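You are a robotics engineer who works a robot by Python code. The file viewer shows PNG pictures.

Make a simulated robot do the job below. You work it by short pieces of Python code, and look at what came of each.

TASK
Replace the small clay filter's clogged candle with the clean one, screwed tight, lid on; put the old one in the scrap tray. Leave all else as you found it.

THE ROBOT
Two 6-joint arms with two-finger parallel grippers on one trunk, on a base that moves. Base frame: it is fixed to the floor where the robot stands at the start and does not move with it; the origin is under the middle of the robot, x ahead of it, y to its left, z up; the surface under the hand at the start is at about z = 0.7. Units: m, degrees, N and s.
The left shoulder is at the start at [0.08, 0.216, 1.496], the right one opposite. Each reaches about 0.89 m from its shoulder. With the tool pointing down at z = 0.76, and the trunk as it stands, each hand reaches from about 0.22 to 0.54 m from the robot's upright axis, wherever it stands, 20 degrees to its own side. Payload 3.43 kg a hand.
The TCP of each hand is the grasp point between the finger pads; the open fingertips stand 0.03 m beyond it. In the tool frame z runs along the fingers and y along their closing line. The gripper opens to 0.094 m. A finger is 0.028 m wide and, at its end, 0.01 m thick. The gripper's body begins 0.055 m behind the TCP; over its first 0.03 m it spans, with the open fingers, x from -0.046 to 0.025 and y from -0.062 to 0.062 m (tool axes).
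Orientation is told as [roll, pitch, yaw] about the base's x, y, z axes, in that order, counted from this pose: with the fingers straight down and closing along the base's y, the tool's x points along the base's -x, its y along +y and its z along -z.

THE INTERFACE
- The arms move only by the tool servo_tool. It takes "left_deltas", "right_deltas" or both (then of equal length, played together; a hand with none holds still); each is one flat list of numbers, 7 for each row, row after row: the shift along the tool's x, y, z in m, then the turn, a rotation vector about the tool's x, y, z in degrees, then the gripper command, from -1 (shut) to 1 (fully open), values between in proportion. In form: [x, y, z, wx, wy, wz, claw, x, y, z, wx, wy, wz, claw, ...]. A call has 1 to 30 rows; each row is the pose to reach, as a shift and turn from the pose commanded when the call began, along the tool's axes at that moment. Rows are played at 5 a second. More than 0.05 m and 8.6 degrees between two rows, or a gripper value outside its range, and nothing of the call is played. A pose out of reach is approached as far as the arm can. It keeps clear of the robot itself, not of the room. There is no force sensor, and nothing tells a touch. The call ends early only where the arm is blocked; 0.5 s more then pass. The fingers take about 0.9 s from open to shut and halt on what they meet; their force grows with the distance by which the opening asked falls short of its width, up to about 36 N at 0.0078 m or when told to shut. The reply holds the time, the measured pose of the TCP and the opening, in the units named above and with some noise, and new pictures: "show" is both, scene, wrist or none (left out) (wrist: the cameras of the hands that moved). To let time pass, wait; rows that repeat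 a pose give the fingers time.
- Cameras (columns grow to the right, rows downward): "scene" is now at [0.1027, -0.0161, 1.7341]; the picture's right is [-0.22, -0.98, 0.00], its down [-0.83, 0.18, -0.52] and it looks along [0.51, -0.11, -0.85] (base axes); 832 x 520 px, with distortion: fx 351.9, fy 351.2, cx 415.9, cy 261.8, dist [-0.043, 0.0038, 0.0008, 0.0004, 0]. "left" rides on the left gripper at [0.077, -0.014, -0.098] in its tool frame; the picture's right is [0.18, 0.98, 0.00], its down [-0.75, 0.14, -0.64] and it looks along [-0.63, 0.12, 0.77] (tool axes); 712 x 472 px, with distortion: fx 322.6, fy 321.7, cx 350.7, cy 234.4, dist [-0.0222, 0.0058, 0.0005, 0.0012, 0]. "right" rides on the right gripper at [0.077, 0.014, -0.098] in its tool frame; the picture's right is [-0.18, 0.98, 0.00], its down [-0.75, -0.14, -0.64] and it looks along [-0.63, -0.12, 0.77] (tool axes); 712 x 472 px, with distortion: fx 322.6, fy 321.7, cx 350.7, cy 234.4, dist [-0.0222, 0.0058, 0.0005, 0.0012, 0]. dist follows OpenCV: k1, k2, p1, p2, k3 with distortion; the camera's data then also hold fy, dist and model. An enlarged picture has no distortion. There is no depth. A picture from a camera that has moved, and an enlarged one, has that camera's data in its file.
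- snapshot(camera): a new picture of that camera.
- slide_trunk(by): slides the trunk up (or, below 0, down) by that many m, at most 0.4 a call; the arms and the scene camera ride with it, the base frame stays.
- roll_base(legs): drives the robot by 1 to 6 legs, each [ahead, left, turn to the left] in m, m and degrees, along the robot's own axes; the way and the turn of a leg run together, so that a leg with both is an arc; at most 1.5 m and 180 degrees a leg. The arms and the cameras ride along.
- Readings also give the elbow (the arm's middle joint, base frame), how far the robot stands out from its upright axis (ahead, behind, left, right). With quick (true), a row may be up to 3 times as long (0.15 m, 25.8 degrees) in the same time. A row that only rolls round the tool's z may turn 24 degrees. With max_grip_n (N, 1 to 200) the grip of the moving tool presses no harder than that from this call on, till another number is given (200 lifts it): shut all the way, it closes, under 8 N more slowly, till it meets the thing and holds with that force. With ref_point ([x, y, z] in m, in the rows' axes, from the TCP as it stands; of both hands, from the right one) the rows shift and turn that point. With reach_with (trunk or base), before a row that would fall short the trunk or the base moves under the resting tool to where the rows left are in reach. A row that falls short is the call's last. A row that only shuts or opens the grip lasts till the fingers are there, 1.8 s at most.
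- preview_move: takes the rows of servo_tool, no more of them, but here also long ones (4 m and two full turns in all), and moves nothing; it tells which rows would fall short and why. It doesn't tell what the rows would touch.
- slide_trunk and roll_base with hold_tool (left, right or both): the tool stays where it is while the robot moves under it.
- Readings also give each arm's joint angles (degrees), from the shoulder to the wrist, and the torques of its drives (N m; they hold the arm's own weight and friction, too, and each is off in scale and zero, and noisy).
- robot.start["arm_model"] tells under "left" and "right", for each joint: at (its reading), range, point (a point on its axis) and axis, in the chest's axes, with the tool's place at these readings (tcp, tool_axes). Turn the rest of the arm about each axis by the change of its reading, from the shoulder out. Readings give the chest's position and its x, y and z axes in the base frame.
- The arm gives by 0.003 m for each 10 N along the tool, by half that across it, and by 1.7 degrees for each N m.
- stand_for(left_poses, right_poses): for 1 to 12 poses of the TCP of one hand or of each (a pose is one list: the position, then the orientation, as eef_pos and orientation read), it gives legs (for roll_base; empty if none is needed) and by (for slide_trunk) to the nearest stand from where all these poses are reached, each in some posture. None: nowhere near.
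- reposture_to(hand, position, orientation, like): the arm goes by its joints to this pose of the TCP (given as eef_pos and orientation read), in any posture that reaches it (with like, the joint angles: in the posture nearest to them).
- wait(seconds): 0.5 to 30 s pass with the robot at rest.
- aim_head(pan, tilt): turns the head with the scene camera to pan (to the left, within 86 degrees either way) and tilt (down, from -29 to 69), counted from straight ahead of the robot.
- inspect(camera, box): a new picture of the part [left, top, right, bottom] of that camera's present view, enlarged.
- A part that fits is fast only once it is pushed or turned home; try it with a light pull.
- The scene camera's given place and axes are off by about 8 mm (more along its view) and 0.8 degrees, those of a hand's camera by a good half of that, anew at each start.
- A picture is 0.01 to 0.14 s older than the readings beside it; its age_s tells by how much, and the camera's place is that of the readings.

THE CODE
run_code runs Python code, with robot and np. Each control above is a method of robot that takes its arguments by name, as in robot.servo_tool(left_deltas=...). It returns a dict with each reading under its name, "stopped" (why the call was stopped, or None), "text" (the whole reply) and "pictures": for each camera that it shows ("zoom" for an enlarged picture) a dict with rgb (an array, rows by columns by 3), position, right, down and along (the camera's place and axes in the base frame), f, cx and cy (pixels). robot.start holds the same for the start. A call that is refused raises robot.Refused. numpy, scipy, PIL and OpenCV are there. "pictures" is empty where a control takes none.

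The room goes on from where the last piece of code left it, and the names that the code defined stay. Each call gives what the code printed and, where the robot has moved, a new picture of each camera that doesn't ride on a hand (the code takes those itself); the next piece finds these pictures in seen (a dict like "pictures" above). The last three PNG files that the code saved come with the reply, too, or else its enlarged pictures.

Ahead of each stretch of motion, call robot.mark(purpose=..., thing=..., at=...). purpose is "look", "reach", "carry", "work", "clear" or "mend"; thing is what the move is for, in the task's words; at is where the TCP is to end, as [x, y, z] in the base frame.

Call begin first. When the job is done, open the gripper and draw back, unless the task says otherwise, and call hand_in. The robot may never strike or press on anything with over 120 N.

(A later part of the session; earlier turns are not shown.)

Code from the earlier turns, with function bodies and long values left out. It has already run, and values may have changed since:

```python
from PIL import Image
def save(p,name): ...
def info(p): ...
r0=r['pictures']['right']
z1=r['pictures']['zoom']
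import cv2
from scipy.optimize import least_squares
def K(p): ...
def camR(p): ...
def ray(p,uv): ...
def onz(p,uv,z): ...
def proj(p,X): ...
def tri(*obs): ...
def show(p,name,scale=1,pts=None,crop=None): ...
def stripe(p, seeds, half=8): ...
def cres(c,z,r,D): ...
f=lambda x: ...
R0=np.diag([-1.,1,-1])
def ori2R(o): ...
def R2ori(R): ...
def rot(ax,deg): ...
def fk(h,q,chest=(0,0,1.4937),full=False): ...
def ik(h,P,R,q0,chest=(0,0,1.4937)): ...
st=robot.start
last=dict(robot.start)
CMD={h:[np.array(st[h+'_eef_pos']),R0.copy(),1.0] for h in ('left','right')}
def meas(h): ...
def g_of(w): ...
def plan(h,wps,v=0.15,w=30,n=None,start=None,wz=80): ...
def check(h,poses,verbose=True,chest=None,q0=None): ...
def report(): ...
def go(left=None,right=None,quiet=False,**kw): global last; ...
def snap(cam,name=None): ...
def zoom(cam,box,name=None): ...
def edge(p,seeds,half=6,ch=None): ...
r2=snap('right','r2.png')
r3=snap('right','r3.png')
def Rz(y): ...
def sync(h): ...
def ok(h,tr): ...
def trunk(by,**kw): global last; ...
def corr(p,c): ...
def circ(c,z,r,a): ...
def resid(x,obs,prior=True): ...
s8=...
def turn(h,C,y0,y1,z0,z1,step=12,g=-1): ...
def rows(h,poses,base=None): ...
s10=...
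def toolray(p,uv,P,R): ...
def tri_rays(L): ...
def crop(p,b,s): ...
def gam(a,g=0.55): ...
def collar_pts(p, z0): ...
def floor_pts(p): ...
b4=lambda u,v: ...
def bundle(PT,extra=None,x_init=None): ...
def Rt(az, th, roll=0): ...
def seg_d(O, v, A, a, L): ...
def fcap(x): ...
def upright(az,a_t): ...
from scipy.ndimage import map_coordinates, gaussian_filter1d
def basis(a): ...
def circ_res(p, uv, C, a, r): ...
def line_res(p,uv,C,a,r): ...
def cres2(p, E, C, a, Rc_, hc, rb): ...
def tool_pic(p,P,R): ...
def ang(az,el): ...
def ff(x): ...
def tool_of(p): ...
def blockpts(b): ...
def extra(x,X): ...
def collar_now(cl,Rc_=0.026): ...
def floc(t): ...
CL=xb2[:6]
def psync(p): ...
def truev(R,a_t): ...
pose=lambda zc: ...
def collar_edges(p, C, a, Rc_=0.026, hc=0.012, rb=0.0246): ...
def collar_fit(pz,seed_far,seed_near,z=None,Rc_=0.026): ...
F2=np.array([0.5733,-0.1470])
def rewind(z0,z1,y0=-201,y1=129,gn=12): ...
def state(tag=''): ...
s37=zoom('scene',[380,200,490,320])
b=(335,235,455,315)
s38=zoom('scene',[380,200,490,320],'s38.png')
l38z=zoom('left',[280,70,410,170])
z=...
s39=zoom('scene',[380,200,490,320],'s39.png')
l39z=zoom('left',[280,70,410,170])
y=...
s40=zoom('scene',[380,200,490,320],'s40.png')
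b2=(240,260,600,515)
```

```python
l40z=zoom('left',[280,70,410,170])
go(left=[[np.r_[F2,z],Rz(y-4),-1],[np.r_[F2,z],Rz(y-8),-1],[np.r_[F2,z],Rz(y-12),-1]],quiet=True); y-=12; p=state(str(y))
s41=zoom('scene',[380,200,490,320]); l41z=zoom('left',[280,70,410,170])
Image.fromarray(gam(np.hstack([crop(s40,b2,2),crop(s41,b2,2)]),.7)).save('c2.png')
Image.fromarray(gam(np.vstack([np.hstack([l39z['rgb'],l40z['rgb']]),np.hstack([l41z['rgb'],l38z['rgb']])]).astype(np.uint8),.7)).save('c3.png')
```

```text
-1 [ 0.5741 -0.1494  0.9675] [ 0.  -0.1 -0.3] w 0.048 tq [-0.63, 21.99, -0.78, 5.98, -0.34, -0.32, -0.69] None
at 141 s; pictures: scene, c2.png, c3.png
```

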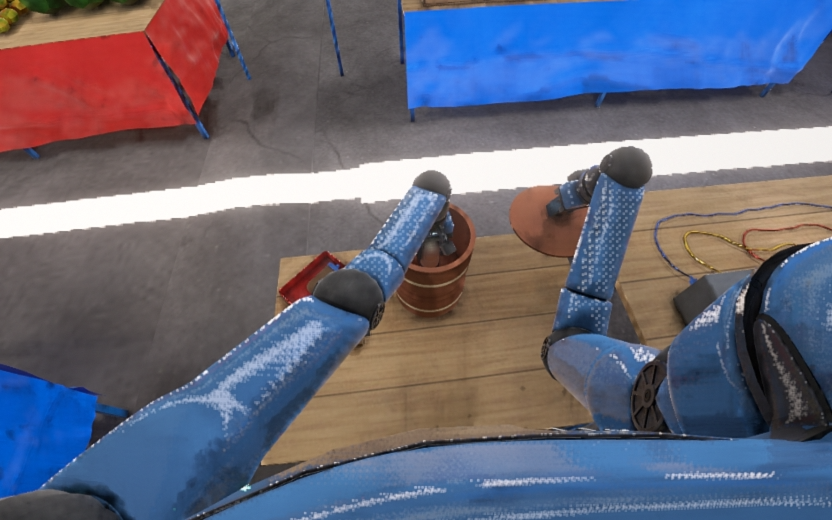

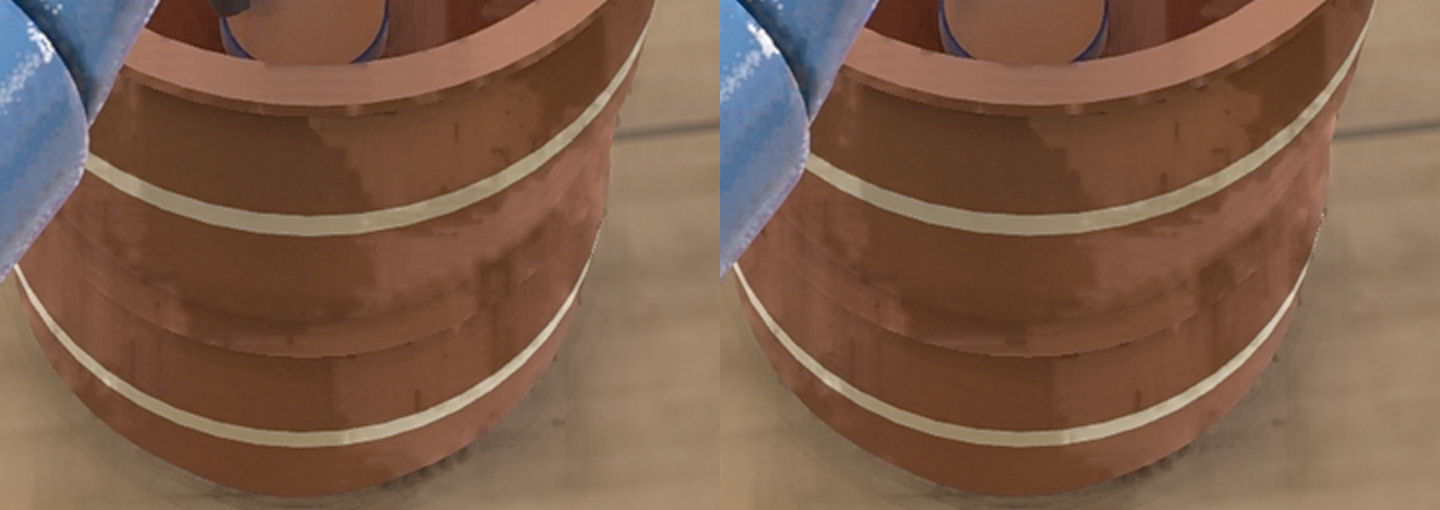

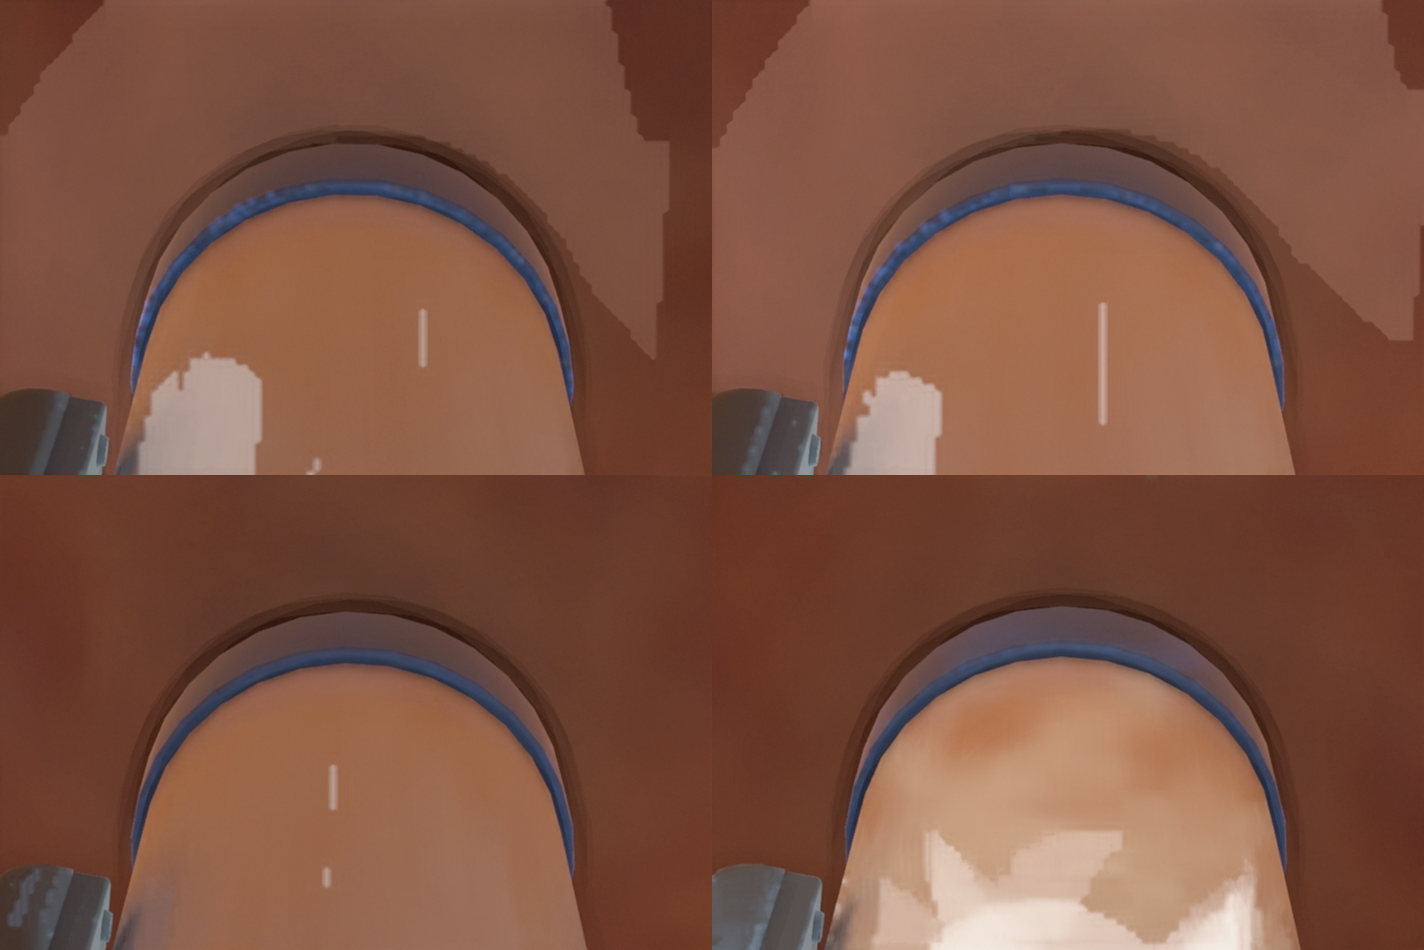

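```python
def facets(pz,zc=0.9008):
    p=corr(pz,CL); P,R=tool_of(pz); im=np.asarray(pz['rgb']).astype(float); g=im[:,:,0]-im[:,:,2]
    az=np.degrees(np.arctan2(*(np.array(p['position'])[:2]-F2)[::-1])); A=az+np.arange(-60,60.1,0.5); rr=[]
    for a in A:
        rs=np.linspace(0.021,0.0275,261); X=np.c_[F2[0]+rs*np.cos(np.radians(a)),F2[1]+rs*np.sin(np.radians(a)),np.full(261,zc)]
        uv=proj(p,X); v=map_coordinates(g,[uv[:,1],uv[:,0]],order=1,mode='nearest')
        v=gaussian_filter1d(v,3); k=np.argmin(v); th=(v[k]+v[max(k-70,0)])/2; j=k
        while j>0 and v[j]<th: j-=1
        rr.append(rs[j]+(rs[1]-rs[0])*(v[j]-th)/(v[j]-v[j+1]+1e-9))
    rr=np.array(rr); x=(A-az)/60; res=rr-np.polyval(np.polyfit(x,rr,4),x)
    return A,res
for nm in ('l37z','l38z','l39z','l40z','l41z'):
    A,res=facets(globals()[nm]); o=[]
    for n in (16,18,20,24,28,32):
        c=np.mean(res*np.exp(1j*n*np.radians(A)))*2; o.append('%d:%.3fmm@%.1f'%(n,abs(c)*1000,np.degrees(np.angle(c))/n%(360/n)))
    print(nm,round(R2ori(tool_of(globals()[nm])[1])[2],1),o)
```

```text
l37z 158.7 ['16:0.009mm@0.1', '18:0.004mm@19.7', '20:0.009mm@6.6', '24:0.011mm@10.5', '28:0.005mm@5.5', '32:0.037mm@4.6']
l38z 158.8 ['16:0.004mm@2.7', '18:0.005mm@14.4', '20:0.002mm@13.1', '24:0.005mm@6.3', '28:0.009mm@9.0', '32:0.049mm@1.8']
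l39z 19.4 ['16:0.009mm@19.9', '18:0.005mm@6.2', '20:0.008mm@11.5', '24:0.010mm@5.3', '28:0.023mm@1.5', '32:0.020mm@4.8']
l40z 12.4 ['16:0.007mm@1.4', '18:0.008mm@0.6', '20:0.004mm@9.9', '24:0.007mm@8.0', '28:0.037mm@0.3', '32:0.015mm@2.3']
l41z -0.3 ['16:0.006mm@3.5', '18:0.001mm@2.9', '20:0.006mm@9.4', '24:0.006mm@1.4', '28:0.017mm@8.6', '32:0.039mm@5.2']
at 141 s; pictures: none, as the robot has not moved
```

```python
import matplotlib; matplotlib.use('Agg'); import matplotlib.pyplot as plt
def facets2(pz,zc,r0,r1,ch,sign):
    p=corr(pz,CL); im=np.asarray(pz['rgb']).astype(float); g=im@np.array(ch,float)
    az=np.degrees(np.arctan2(*(np.array(p['position'])[:2]-F2)[::-1])); A=az+np.arange(-62,62.1,0.5); rr=[]
    rs=np.linspace(r0,r1,301)
    for a in A:
        X=np.c_[F2[0]+rs*np.cos(np.radians(a)),F2[1]+rs*np.sin(np.radians(a)),np.full(301,zc)]
        uv=proj(p,X); v=map_coordinates(g,[uv[:,1],uv[:,0]],order=1,mode='nearest')
        d=sign*gaussian_filter1d(v,7,order=1); k=np.argmax(d); sl=slice(max(k-8,0),k+9); w=np.clip(d[sl]-0.6*d[k],0,None)
        rr.append((rs[sl]*w).sum()/w.sum())
    rr=np.array(rr); x=(A-az)/60; res=rr-np.polyval(np.polyfit(x,rr,5),x)
    return A,np.clip(res,-1.5e-4,1.5e-4)
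fig,ax=plt.subplots(3,1,figsize=(12,8),sharex=True)
for i,nm in enumerate(('l39z','l40z','l41z')):
    A,res=facets2(globals()[nm],0.9008,0.021,0.028,(1,0.3,0),-1); A=A%360
    c=np.mean(res*np.exp(1j*32*np.radians(A)))*2; print(nm,abs(c)*1000,np.degrees(np.angle(c))/32%11.25); ax[i].plot(A,gaussian_filter1d(res,1)*1000); ax[i].grid()
plt.savefig('f.png')
```

```text
Traceback (most recent call last):
  File "code68", line 2, in <module>
    import matplotlib; matplotlib.use('Agg'); import matplotlib.pyplot as plt
    ^^^^^^^^^^^^^^^^^
ModuleNotFoundError: No module named 'matplotlib'
at 141 s; pictures: none, as the robot has not moved
```

```python
def facets2(pz,zc,r0,r1,ch,sign):
    p=corr(pz,CL); im=np.asarray(pz['rgb']).astype(float); g=im@np.array(ch,float)
    az=np.degrees(np.arctan2(*(np.array(p['position'])[:2]-F2)[::-1])); A=az+np.arange(-62,62.1,0.5); rr=[]
    rs=np.linspace(r0,r1,301)
    for a in A:
        X=np.c_[F2[0]+rs*np.cos(np.radians(a)),F2[1]+rs*np.sin(np.radians(a)),np.full(301,zc)]
        uv=proj(p,X); v=map_coordinates(g,[uv[:,1],uv[:,0]],order=1,mode='nearest')
        d=sign*gaussian_filter1d(v,7,order=1); k=np.argmax(d); sl=slice(max(k-8,0),k+9); w=np.clip(d[sl]-0.6*d[k],0,None)
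        rr.append((rs[sl]*w).sum()/w.sum())
    rr=np.array(rr); x=(A-az)/60; res=rr-np.polyval(np.polyfit(x,rr,5),x)
    return A,np.clip(res,-1.5e-4,1.5e-4)
cv=np.full((600,1400,3),255,np.uint8)
for a in np.arange(100,280,11.25): cv2.line(cv,(int((a-100)*8),0),(int((a-100)*8),600),(200,200,200),1)
for i,nm in enumerate(('l39z','l40z','l41z')):
    A,res=facets2(globals()[nm],0.9008,0.021,0.028,(1,0.3,0),-1); A=A%360
    for n in (24,28,30,32,36):
        c=np.mean(res*np.exp(1j*n*np.radians(A)))*2; print(nm,n,round(abs(c)*1000,3),round(np.degrees(np.angle(c))/n%(360/n),1))
    cv2.polylines(cv,[np.c_[(A-100)*8,100+200*i-gaussian_filter1d(res,1)*7e5].astype(np.int32)],False,(0,0,0),2)
Image.fromarray(cv).save('f.png')
```

```text
l39z 24 0.042 9.2
l39z 28 0.024 5.5
l39z 30 0.033 2.6
l39z 32 0.02 4.6
l39z 36 0.003 1.7
l40z 24 0.016 13.8
l40z 28 0.017 12.1
l40z 30 0.047 1.9
l40z 32 0.016 2.7
l40z 36 0.009 6.9
l41z 24 0.006 3.8
l41z 28 0.014 9.8
l41z 30 0.021 6.0
l41z 32 0.044 5.4
l41z 36 0.019 9.6
at 141 s; pictures: f.png
```

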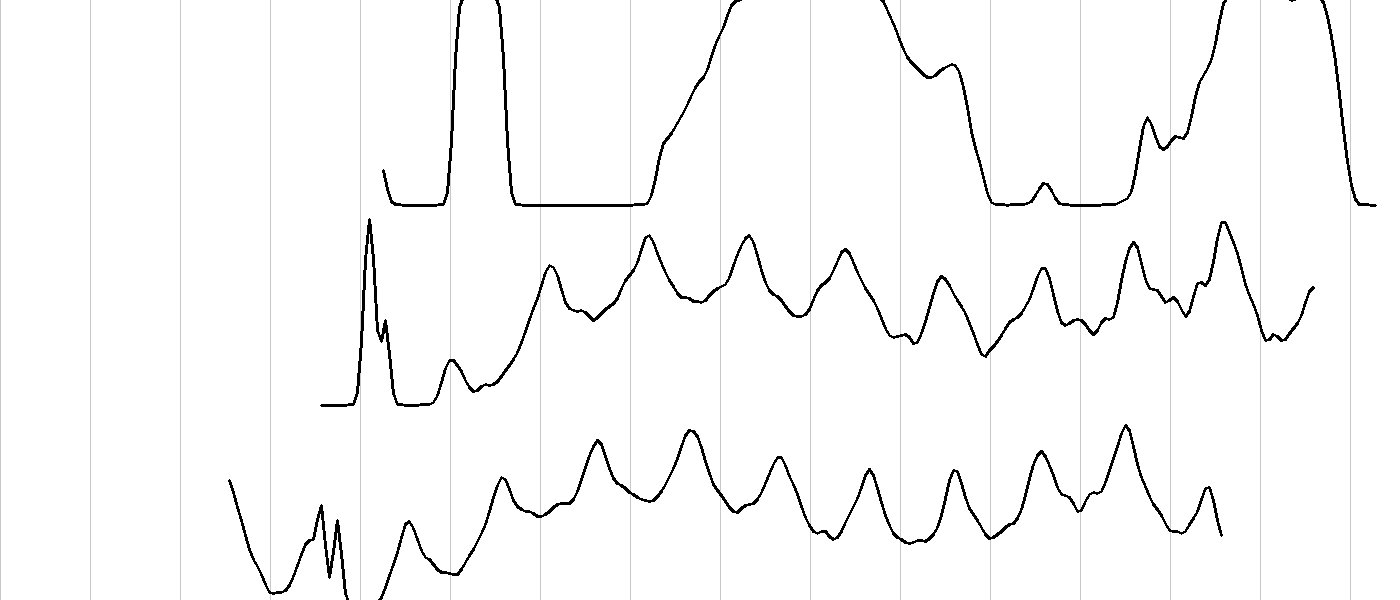

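```python
def facets3(pz):
    p=corr(pz,CL); im=np.asarray(pz['rgb']).astype(float); g=im@np.array((1,0.3,0.))
    P,R=tool_of(pz); C=F2.copy(); zc=0.9008; r=0.0245
    for it,half in enumerate((0.003,0.001,0.0006)):
        az=np.degrees(np.arctan2(*(np.array(p['position'])[:2]-C)[::-1])); A=az+np.arange(-62,62.1,0.5); UV=[]
        rs=np.arange(r-half,r+half,0.00002)
        for a in A:
            X=np.c_[C[0]+rs*np.cos(np.radians(a)),C[1]+rs*np.sin(np.radians(a)),np.full(len(rs),zc)]
            uv=proj(p,X); v=map_coordinates(g,[uv[:,1],uv[:,0]],order=1,mode='nearest')
            d=-gaussian_filter1d(v,7,order=1); k=np.argmax(d); sl=slice(max(k-8,0),k+9); w=np.clip(d[sl]-0.6*d[k],1e-9,None)
            UV.append((uv[sl]*w[:,None]).sum(0)/w.sum())
        X=onz(p,np.array(UV),zc)[:,:2]
        s=least_squares(lambda x:(np.linalg.norm(X-x[:2],axis=1)-x[2])*1e4,np.r_[C,r],loss='cauchy',x_scale=1e-3); C=s.x[:2]; r=s.x[2]
    A=np.degrees(np.arctan2(*(X-C).T[::-1]))%360; res=np.clip(s.fun,-1.5,1.5)
    return A,res,C,r
for nm in ('l37z','l38z','l39z','l40z','l41z'):
    A,res,C,r=facets3(globals()[nm]); o=[]
    for n in (30,32,34):
        c=np.mean(res*np.exp(1j*n*np.radians(A)))*2; o.append('%d:%.2f@%.1f'%(n,abs(c),np.degrees(np.angle(c))/n%(360/n)))
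    print(nm,round(R2ori(tool_of(globals()[nm])[1])[2],1),C,round(r,4),o)
```

```text
l37z 158.7 [ 0.5722 -0.1469] 0.0251 ['30:0.15@6.0', '32:0.51@4.9', '34:0.20@4.1']
l38z 158.8 [ 0.573  -0.1466] 0.0248 ['30:0.17@2.0', '32:0.49@1.2', '34:0.18@0.4']
l39z 19.4 [ 0.5758 -0.1478] 0.0248 ['30:0.13@10.8', '32:0.51@0.6', '34:0.20@2.2']
l40z 12.4 [ 0.5757 -0.1472] 0.0248 ['30:0.18@11.1', '32:0.49@0.4', '34:0.16@1.8']
l41z -0.3 [ 0.574  -0.1494] 0.0245 ['30:0.16@11.7', '32:0.47@0.4', '34:0.18@1.0']
at 141 s; pictures: none, as the robot has not moved
```

```python
Pl=np.array([0.56,0.14,1.07])
robot.mark(purpose='clear',thing='clean candle',at=Pl.tolist())
go(left=[[CMD['left'][0].copy(),CMD['left'][1],g_of(0.074)]],quiet=True)
trunk(0.04)
p=snap('left'); P,R=psync(p)
tr=plan('left',[(np.r_[F2,1.07],Rz(0),g_of(0.08)),((0.578,-0.07,1.095),rot('y',-3)@R0,1),(Pl,rot('y',-10)@R0,1)],v=0.16)
check('left',tr)
if ok('left',tr):
    go(left=tr)
    s42=zoom('scene',[375,205,485,325],'s42.png'); r42=snap('right','r42.png')
```

```text
left moved [ 0.0023 -0.0019  0.0388]
right moved [-0.0012  0.0007  0.0393]
left [ 0.5754 -0.1473  1.0066] [0.2, -0.1, -1.3] w 0.0736 | err mm [-0.2  1.6 -2.6] deg [ 0.2 -0.1 -0.3] q [-36.3, 49.9, 0.0, 33.0, -0.2, -82.8, 35.0] tq [-0.56, 22.4, -0.05, 6.7, 0.07, -0.02, -0.03]
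right [ 0.5303 -0.441   1.1361] [0.2, -24.7, -0.1] w 0.0354 | err mm [ 2.6 -1.1 -0.6] deg [ 0.2  0.3 -0. ] q [31.7, 18.6, 0.0, 108.2, 13.2, -104.9, -25.8] tq [1.47, 15.89, -1.76, 6.99, 0.71, 1.09, 0.07]
t 142.5 chest [0.001, -0.0016, 1.4943] stopped None
left n 14 max err 0.0 qmin [ -36.   18.    0.   36.   -2. -110.    9.] qmax [ -9.  49.   0.  98.  -0. -85.  36.] end [  -9.   18.    0.   98.   -2. -107.    9.] max step 9.9
left [0.5594 0.1409 1.0726] [0.1, -9.8, 0.0] w 0.0938 | err mm [-0.6  0.9  2.6] deg [0.1 0.2 0. ] q [-9.6, 18.6, 0.0, 98.5, -1.9, -107.4, 8.8] tq [0.0, 14.35, -1.01, 6.55, -0.08, 0.15, -0.05]
right [ 0.5304 -0.4407  1.137 ] [0.2, -24.8, -0.1] w 0.0354 | err mm [ 2.7 -0.8  0.3] deg [ 0.2  0.2 -0. ] q [31.7, 18.6, 0.0, 108.2, 13.2, -104.9, -25.8] tq [0.87, 16.13, -1.57, 7.01, 0.67, 1.15, 0.1]
t 145.7 chest [0.0017, -0.0008, 1.4946] stopped None
at 146 s; pictures: scene, s42.png, r42.png
```

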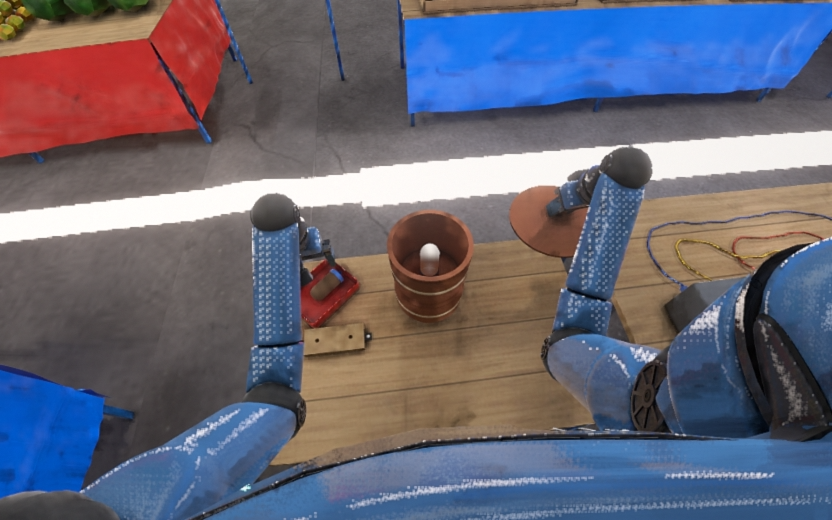

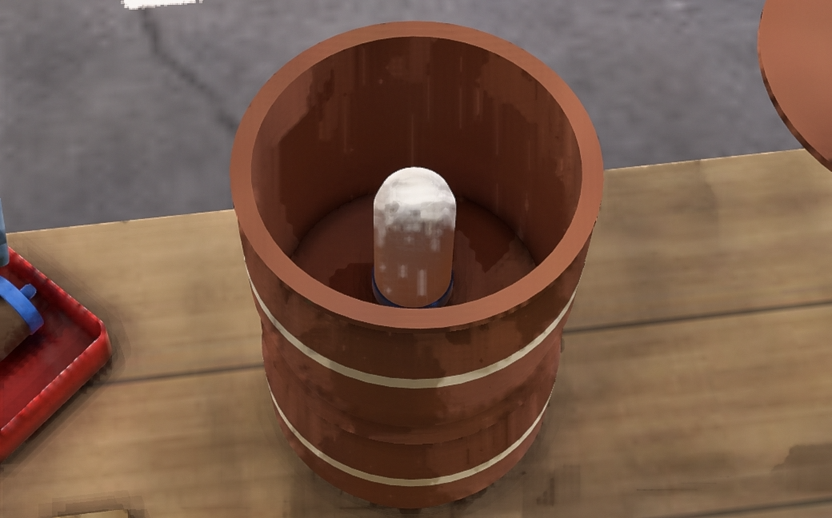

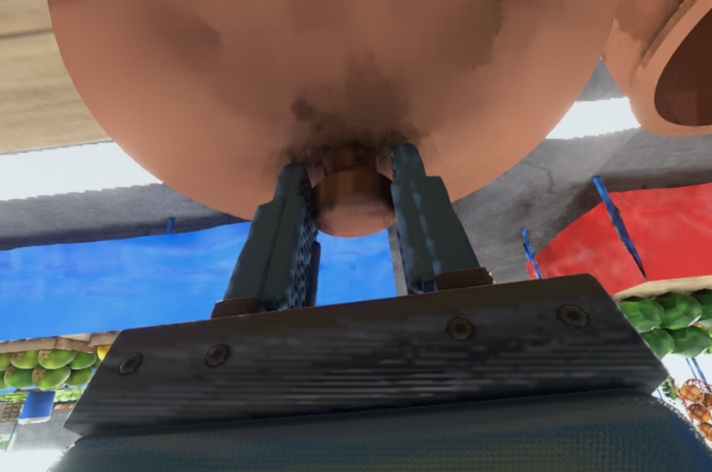

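```python
MtR=np.array([0.077,0.014,-0.098]); MrR=ori2R(st['right_orientation']).T@camR(r0)
def rtool(p):
    R=camR(p)@MrR.T; return np.array(p['position'])-R@MtR,R
P2,R2=rtool(r2); P3,R3=rtool(r3); P,R=rtool(r42); print(P2,R2ori(R2),P3,R2ori(R3),P,R2ori(R))
seeds=[(52,20),(62,65),(85,110),(120,152),(165,187),(215,209)],[(490,180),(540,143),(580,95),(603,50),(615,15)]
for pp in (r2,r3,r42): print(np.vstack([edge(pp,s_,6) for s_ in seeds]).round(1)[[1,3,5,7,9]].ravel())
CMD['right'][0]=P; CMD['right'][1]=R
robot.mark(purpose='carry',thing='filter lid',at=P2.tolist())
tr=plan('right',[(P2+[-0.003,-0.05,0.052],R2,-1),(P2+[0,0,0.028],R2,-1)],v=0.14)
check('right',tr)
if ok('right',tr):
    go(right=tr)
    r43=snap('right','r43.png'); print(rtool(r43)[0]-P2,R2ori(rtool(r43)[1])); l43=snap('left'); l43z=zoom('left',[0,60,200,350],'l43z.png'); s43=zoom('scene',[370,170,490,300],'s43.png')
```

```text
[ 0.5659 -0.1462  1.0868] [  0.2977 -24.9128  -0.1694] [ 0.5656 -0.1441  1.1407] [  0.1843 -24.8279  -0.0676] [ 0.5298 -0.4402  1.1367] [  0.241  -24.8947  -0.0782]
[ 63.7  64.4 122.1 149.8 214.9 209.2 539.5 142.4 602.6  49.8]
[ 63.9  64.3 122.2 149.7 214.8 209.4 539.6 142.6 602.6  49.8]
[ 64.1  64.2 122.4 149.6 214.8 209.4 539.6 142.6 602.6  49.8]
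right n 14 max err 0.0 qmin [ -10.   14.    0.  109.   -4. -105.  -25.] qmax [  31.   18.    0.  115.   13. -100.    8.] end [ -10.   14.    0.  111.   -4. -100.    8.] max step 3.9
left [0.5594 0.1414 1.0727] [0.3, -9.6, 0.0] w 0.0938 | err mm [-0.6  1.4  2.7] deg [0.3 0.4 0.1] q [-9.6, 18.6, 0.0, 98.5, -1.9, -107.4, 8.9] tq [-0.04, 14.57, -0.53, 6.37, -0.03, 0.22, -0.08]
right [ 0.5669 -0.1458  1.1137] [0.2, -24.8, -0.1] w 0.0354 | err mm [ 1.   0.4 -1.1] deg [-0.1  0.1  0. ] q [-9.9, 13.8, 0.0, 110.6, -4.2, -99.9, 8.4] tq [0.76, 15.42, -1.71, 7.21, -0.04, 1.18, 0.12]
t 149.6 chest [0.0021, -0.0007, 1.4954] stopped None
[-0.0003 -0.0008  0.0275] [  0.2296 -24.8124  -0.1403]
at 150 s; pictures: scene, r43.png, l43z.png, s43.png
```

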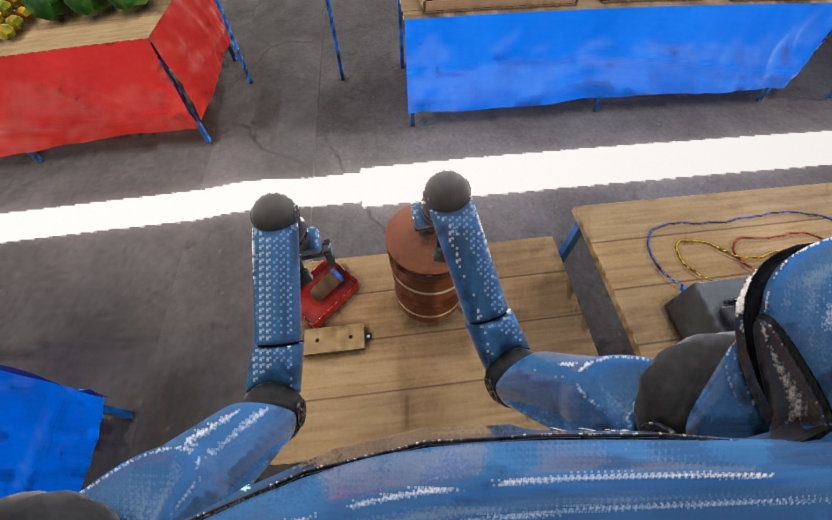

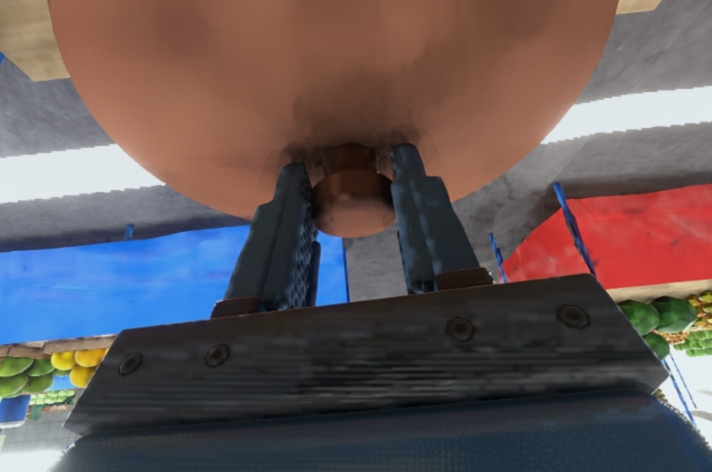

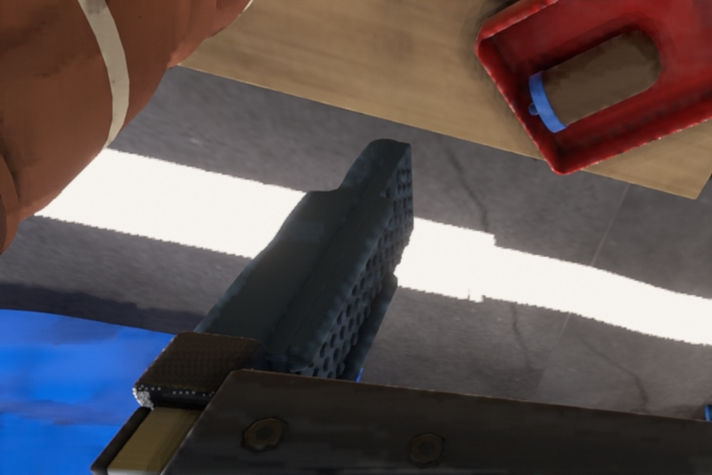

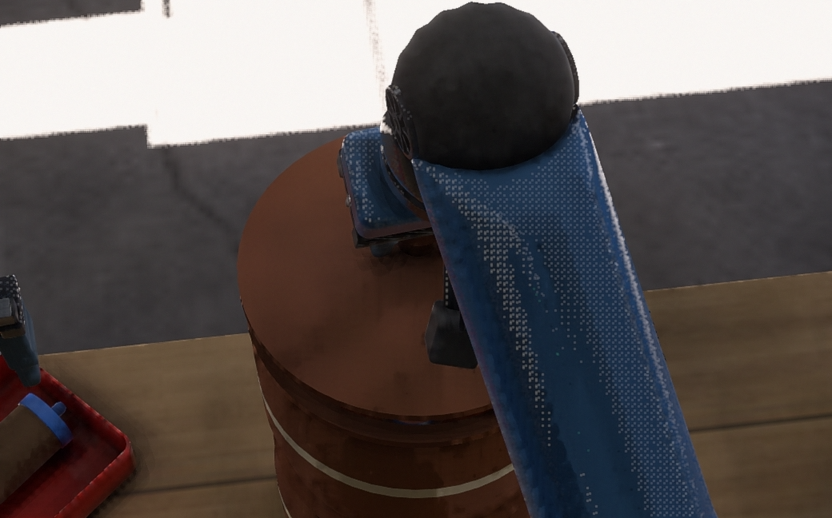

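```python
P,R=rtool(r43); CMD['right'][0]=P; CMD['right'][1]=R
tr=plan('right',[(P2+[0,0,-0.004],R2,-1)],v=0.03)
go(right=tr)
r44=snap('right','r44.png'); print(rtool(r44)[0]-P2,R2ori(rtool(r44)[1])); s44=zoom('scene',[370,170,490,300],'s44.png')
print(np.vstack([edge(r44,s_,6) for s_ in seeds]).round(1)[[1,3,5,7,9]].ravel())
```

```text
left [0.5582 0.1402 1.0703] [0.3, -9.9, 0.1] w 0.0938 | err mm [-1.8  0.2  0.3] deg [0.3 0.1 0.2] q [-9.6, 18.5, 0.0, 98.5, -1.9, -107.4, 8.9] tq [-0.45, 14.5, -0.73, 6.98, 0.0, 0.32, -0.1]
right [ 0.5665 -0.1463  1.0856] [0.2, -24.9, -0.1] w 0.0354 | err mm [ 0.6 -0.1  2.8] deg [-0.1  0.   0. ] q [-9.9, 12.0, 0.0, 107.5, -4.1, -94.9, 8.7] tq [0.55, 11.59, -1.74, 6.01, 0.23, 0.57, 0.09]
t 151.5 chest [0.0016, -0.0007, 1.4954] stopped None
[ 0.0008  0.0014 -0.0006] [  0.2688 -24.9191  -0.1482]
[ 64.1  64.2 122.1 149.8 214.9 209.2 539.2 142.1 602.6  49.8]
at 151 s; pictures: scene, r44.png, s44.png
```

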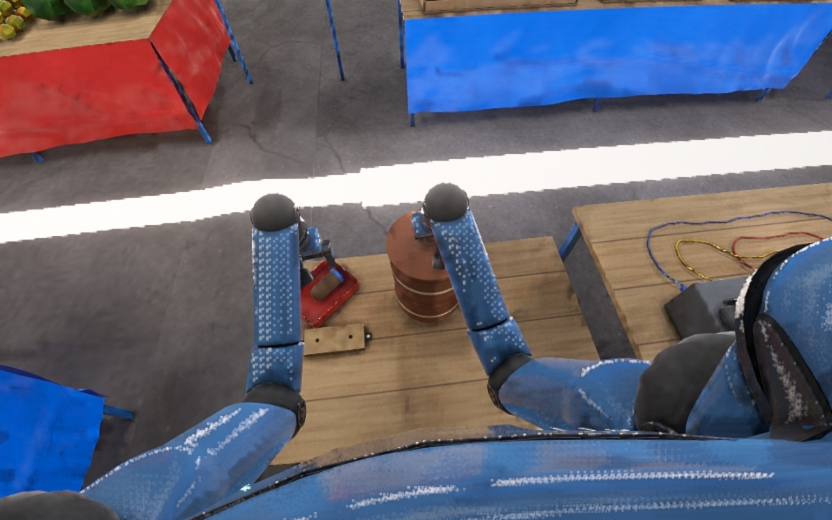

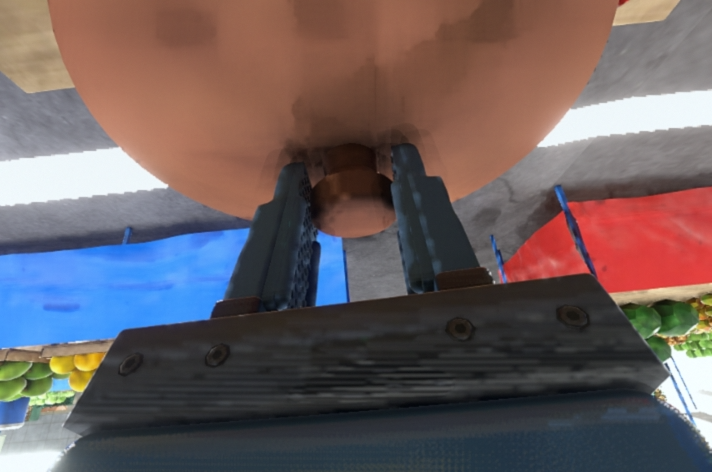

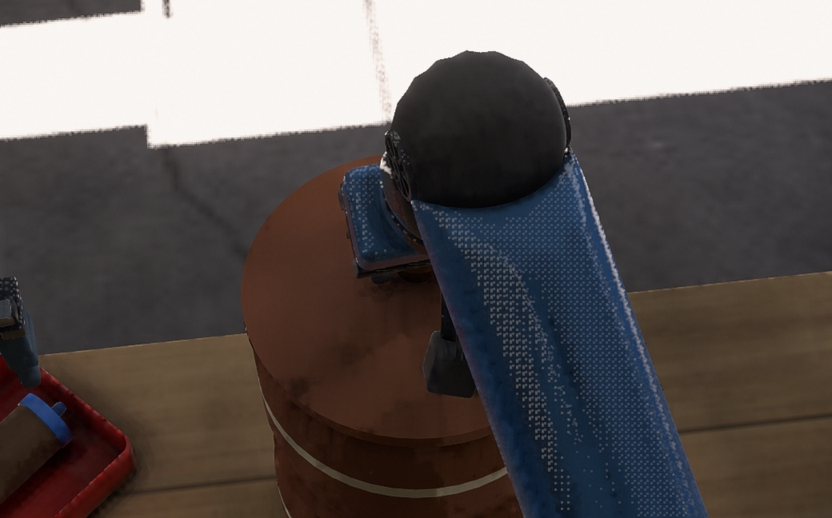

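```python
Pend=np.array([0.50,-0.40,1.12])
robot.mark(purpose='clear',thing='filter lid',at=Pend.tolist())
Pq=P2+[-0.0005,-0.0015,-0.002]
go(right=[[Pq,R2,-1],[Pq,R2,g_of(0.07)]],quiet=True)
tr=plan('right',[(P2+[-0.02,-0.003,0.052],R2,g_of(0.085)),((0.525,-0.26,1.14),R2,1),(Pend,R2,1)],v=0.16)
check('right',tr)
if ok('right',tr):
    go(right=tr)
    s45=zoom('scene',[370,195,490,335],'s45.png'); r45=snap('right','r45.png'); l45z=zoom('left',[150,0,480,220],'l45z.png')
    Image.fromarray(np.vstack([z1['rgb'],s45['rgb']]).astype(np.uint8)).save('s45.png')
```

```text
right n 13 max err 0.0 qmin [ -10.   10.    0.  109.   -4. -107.  -23.] qmax [ 29.  13.   0. 122.  12. -96.   8.] end [  29.   11.    0.  116.   12. -105.  -23.] max step 6.0
left [0.5579 0.1403 1.0706] [0.3, -9.9, 0.1] w 0.0938 | err mm [-2.1  0.3  0.6] deg [0.3 0.1 0.2] q [-9.6, 18.5, 0.0, 98.5, -1.9, -107.4, 8.9] tq [-0.73, 14.91, -1.04, 6.55, -0.01, 0.18, 0.02]
right [ 0.5005 -0.3993  1.1215] [0.2, -25.2, -0.2] w 0.094 | err mm [0.5 0.7 1.5] deg [-0.1 -0.3 -0.1] q [29.1, 11.1, 0.0, 115.9, 12.5, -104.5, -23.5] tq [1.44, 11.71, -1.56, 4.89, 0.24, 0.79, 0.08]
t 155.7 chest [0.0004, -0.0, 1.4935] stopped None
at 156 s; pictures: scene, r45.png, l45z.png, s45.png
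```

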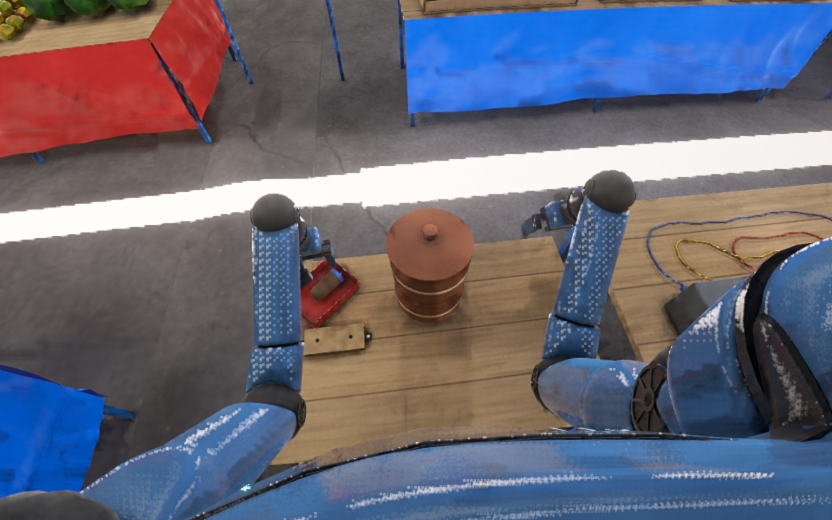

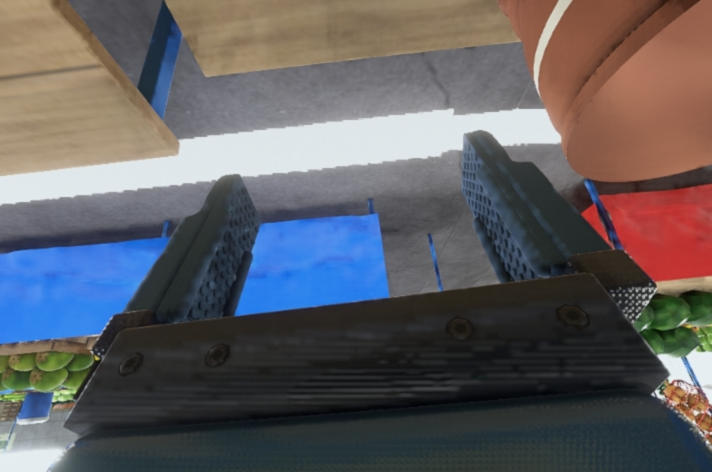

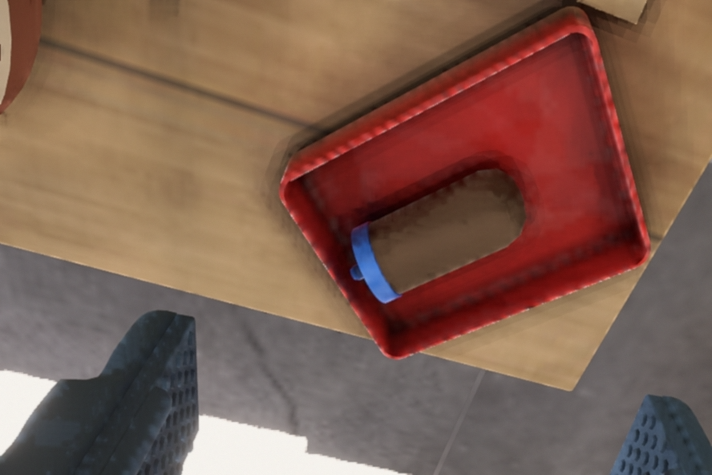

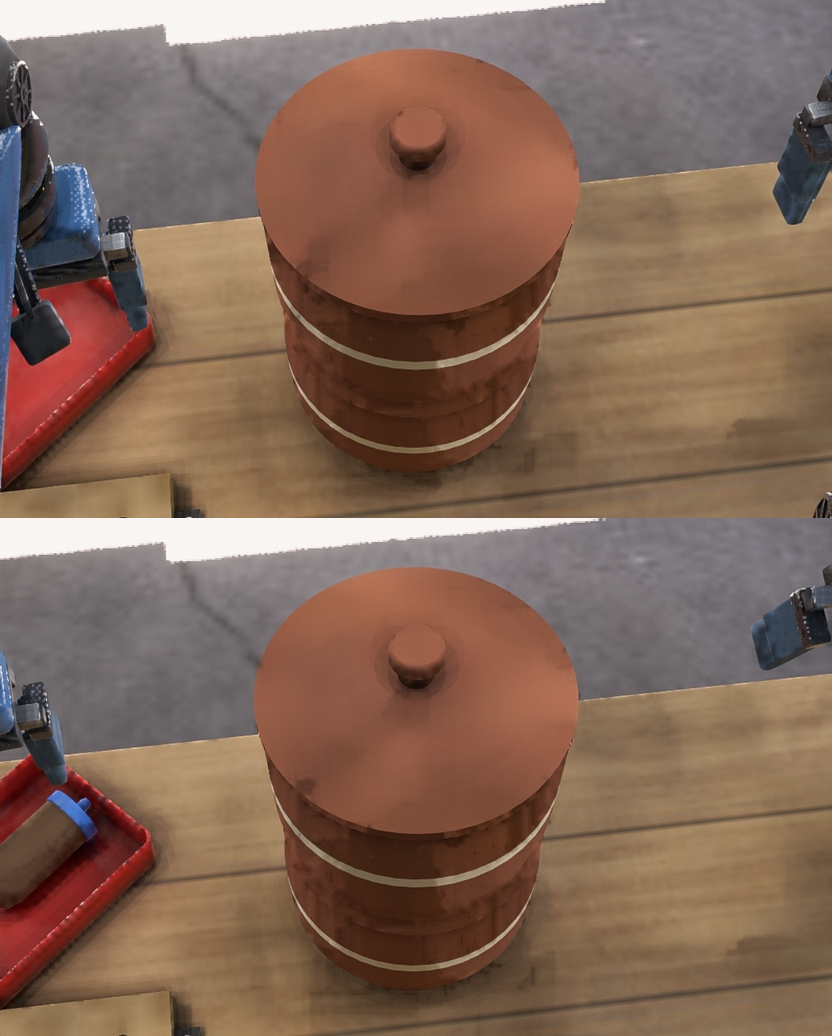

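Request:
hand_in()

```text
Handed in.
```

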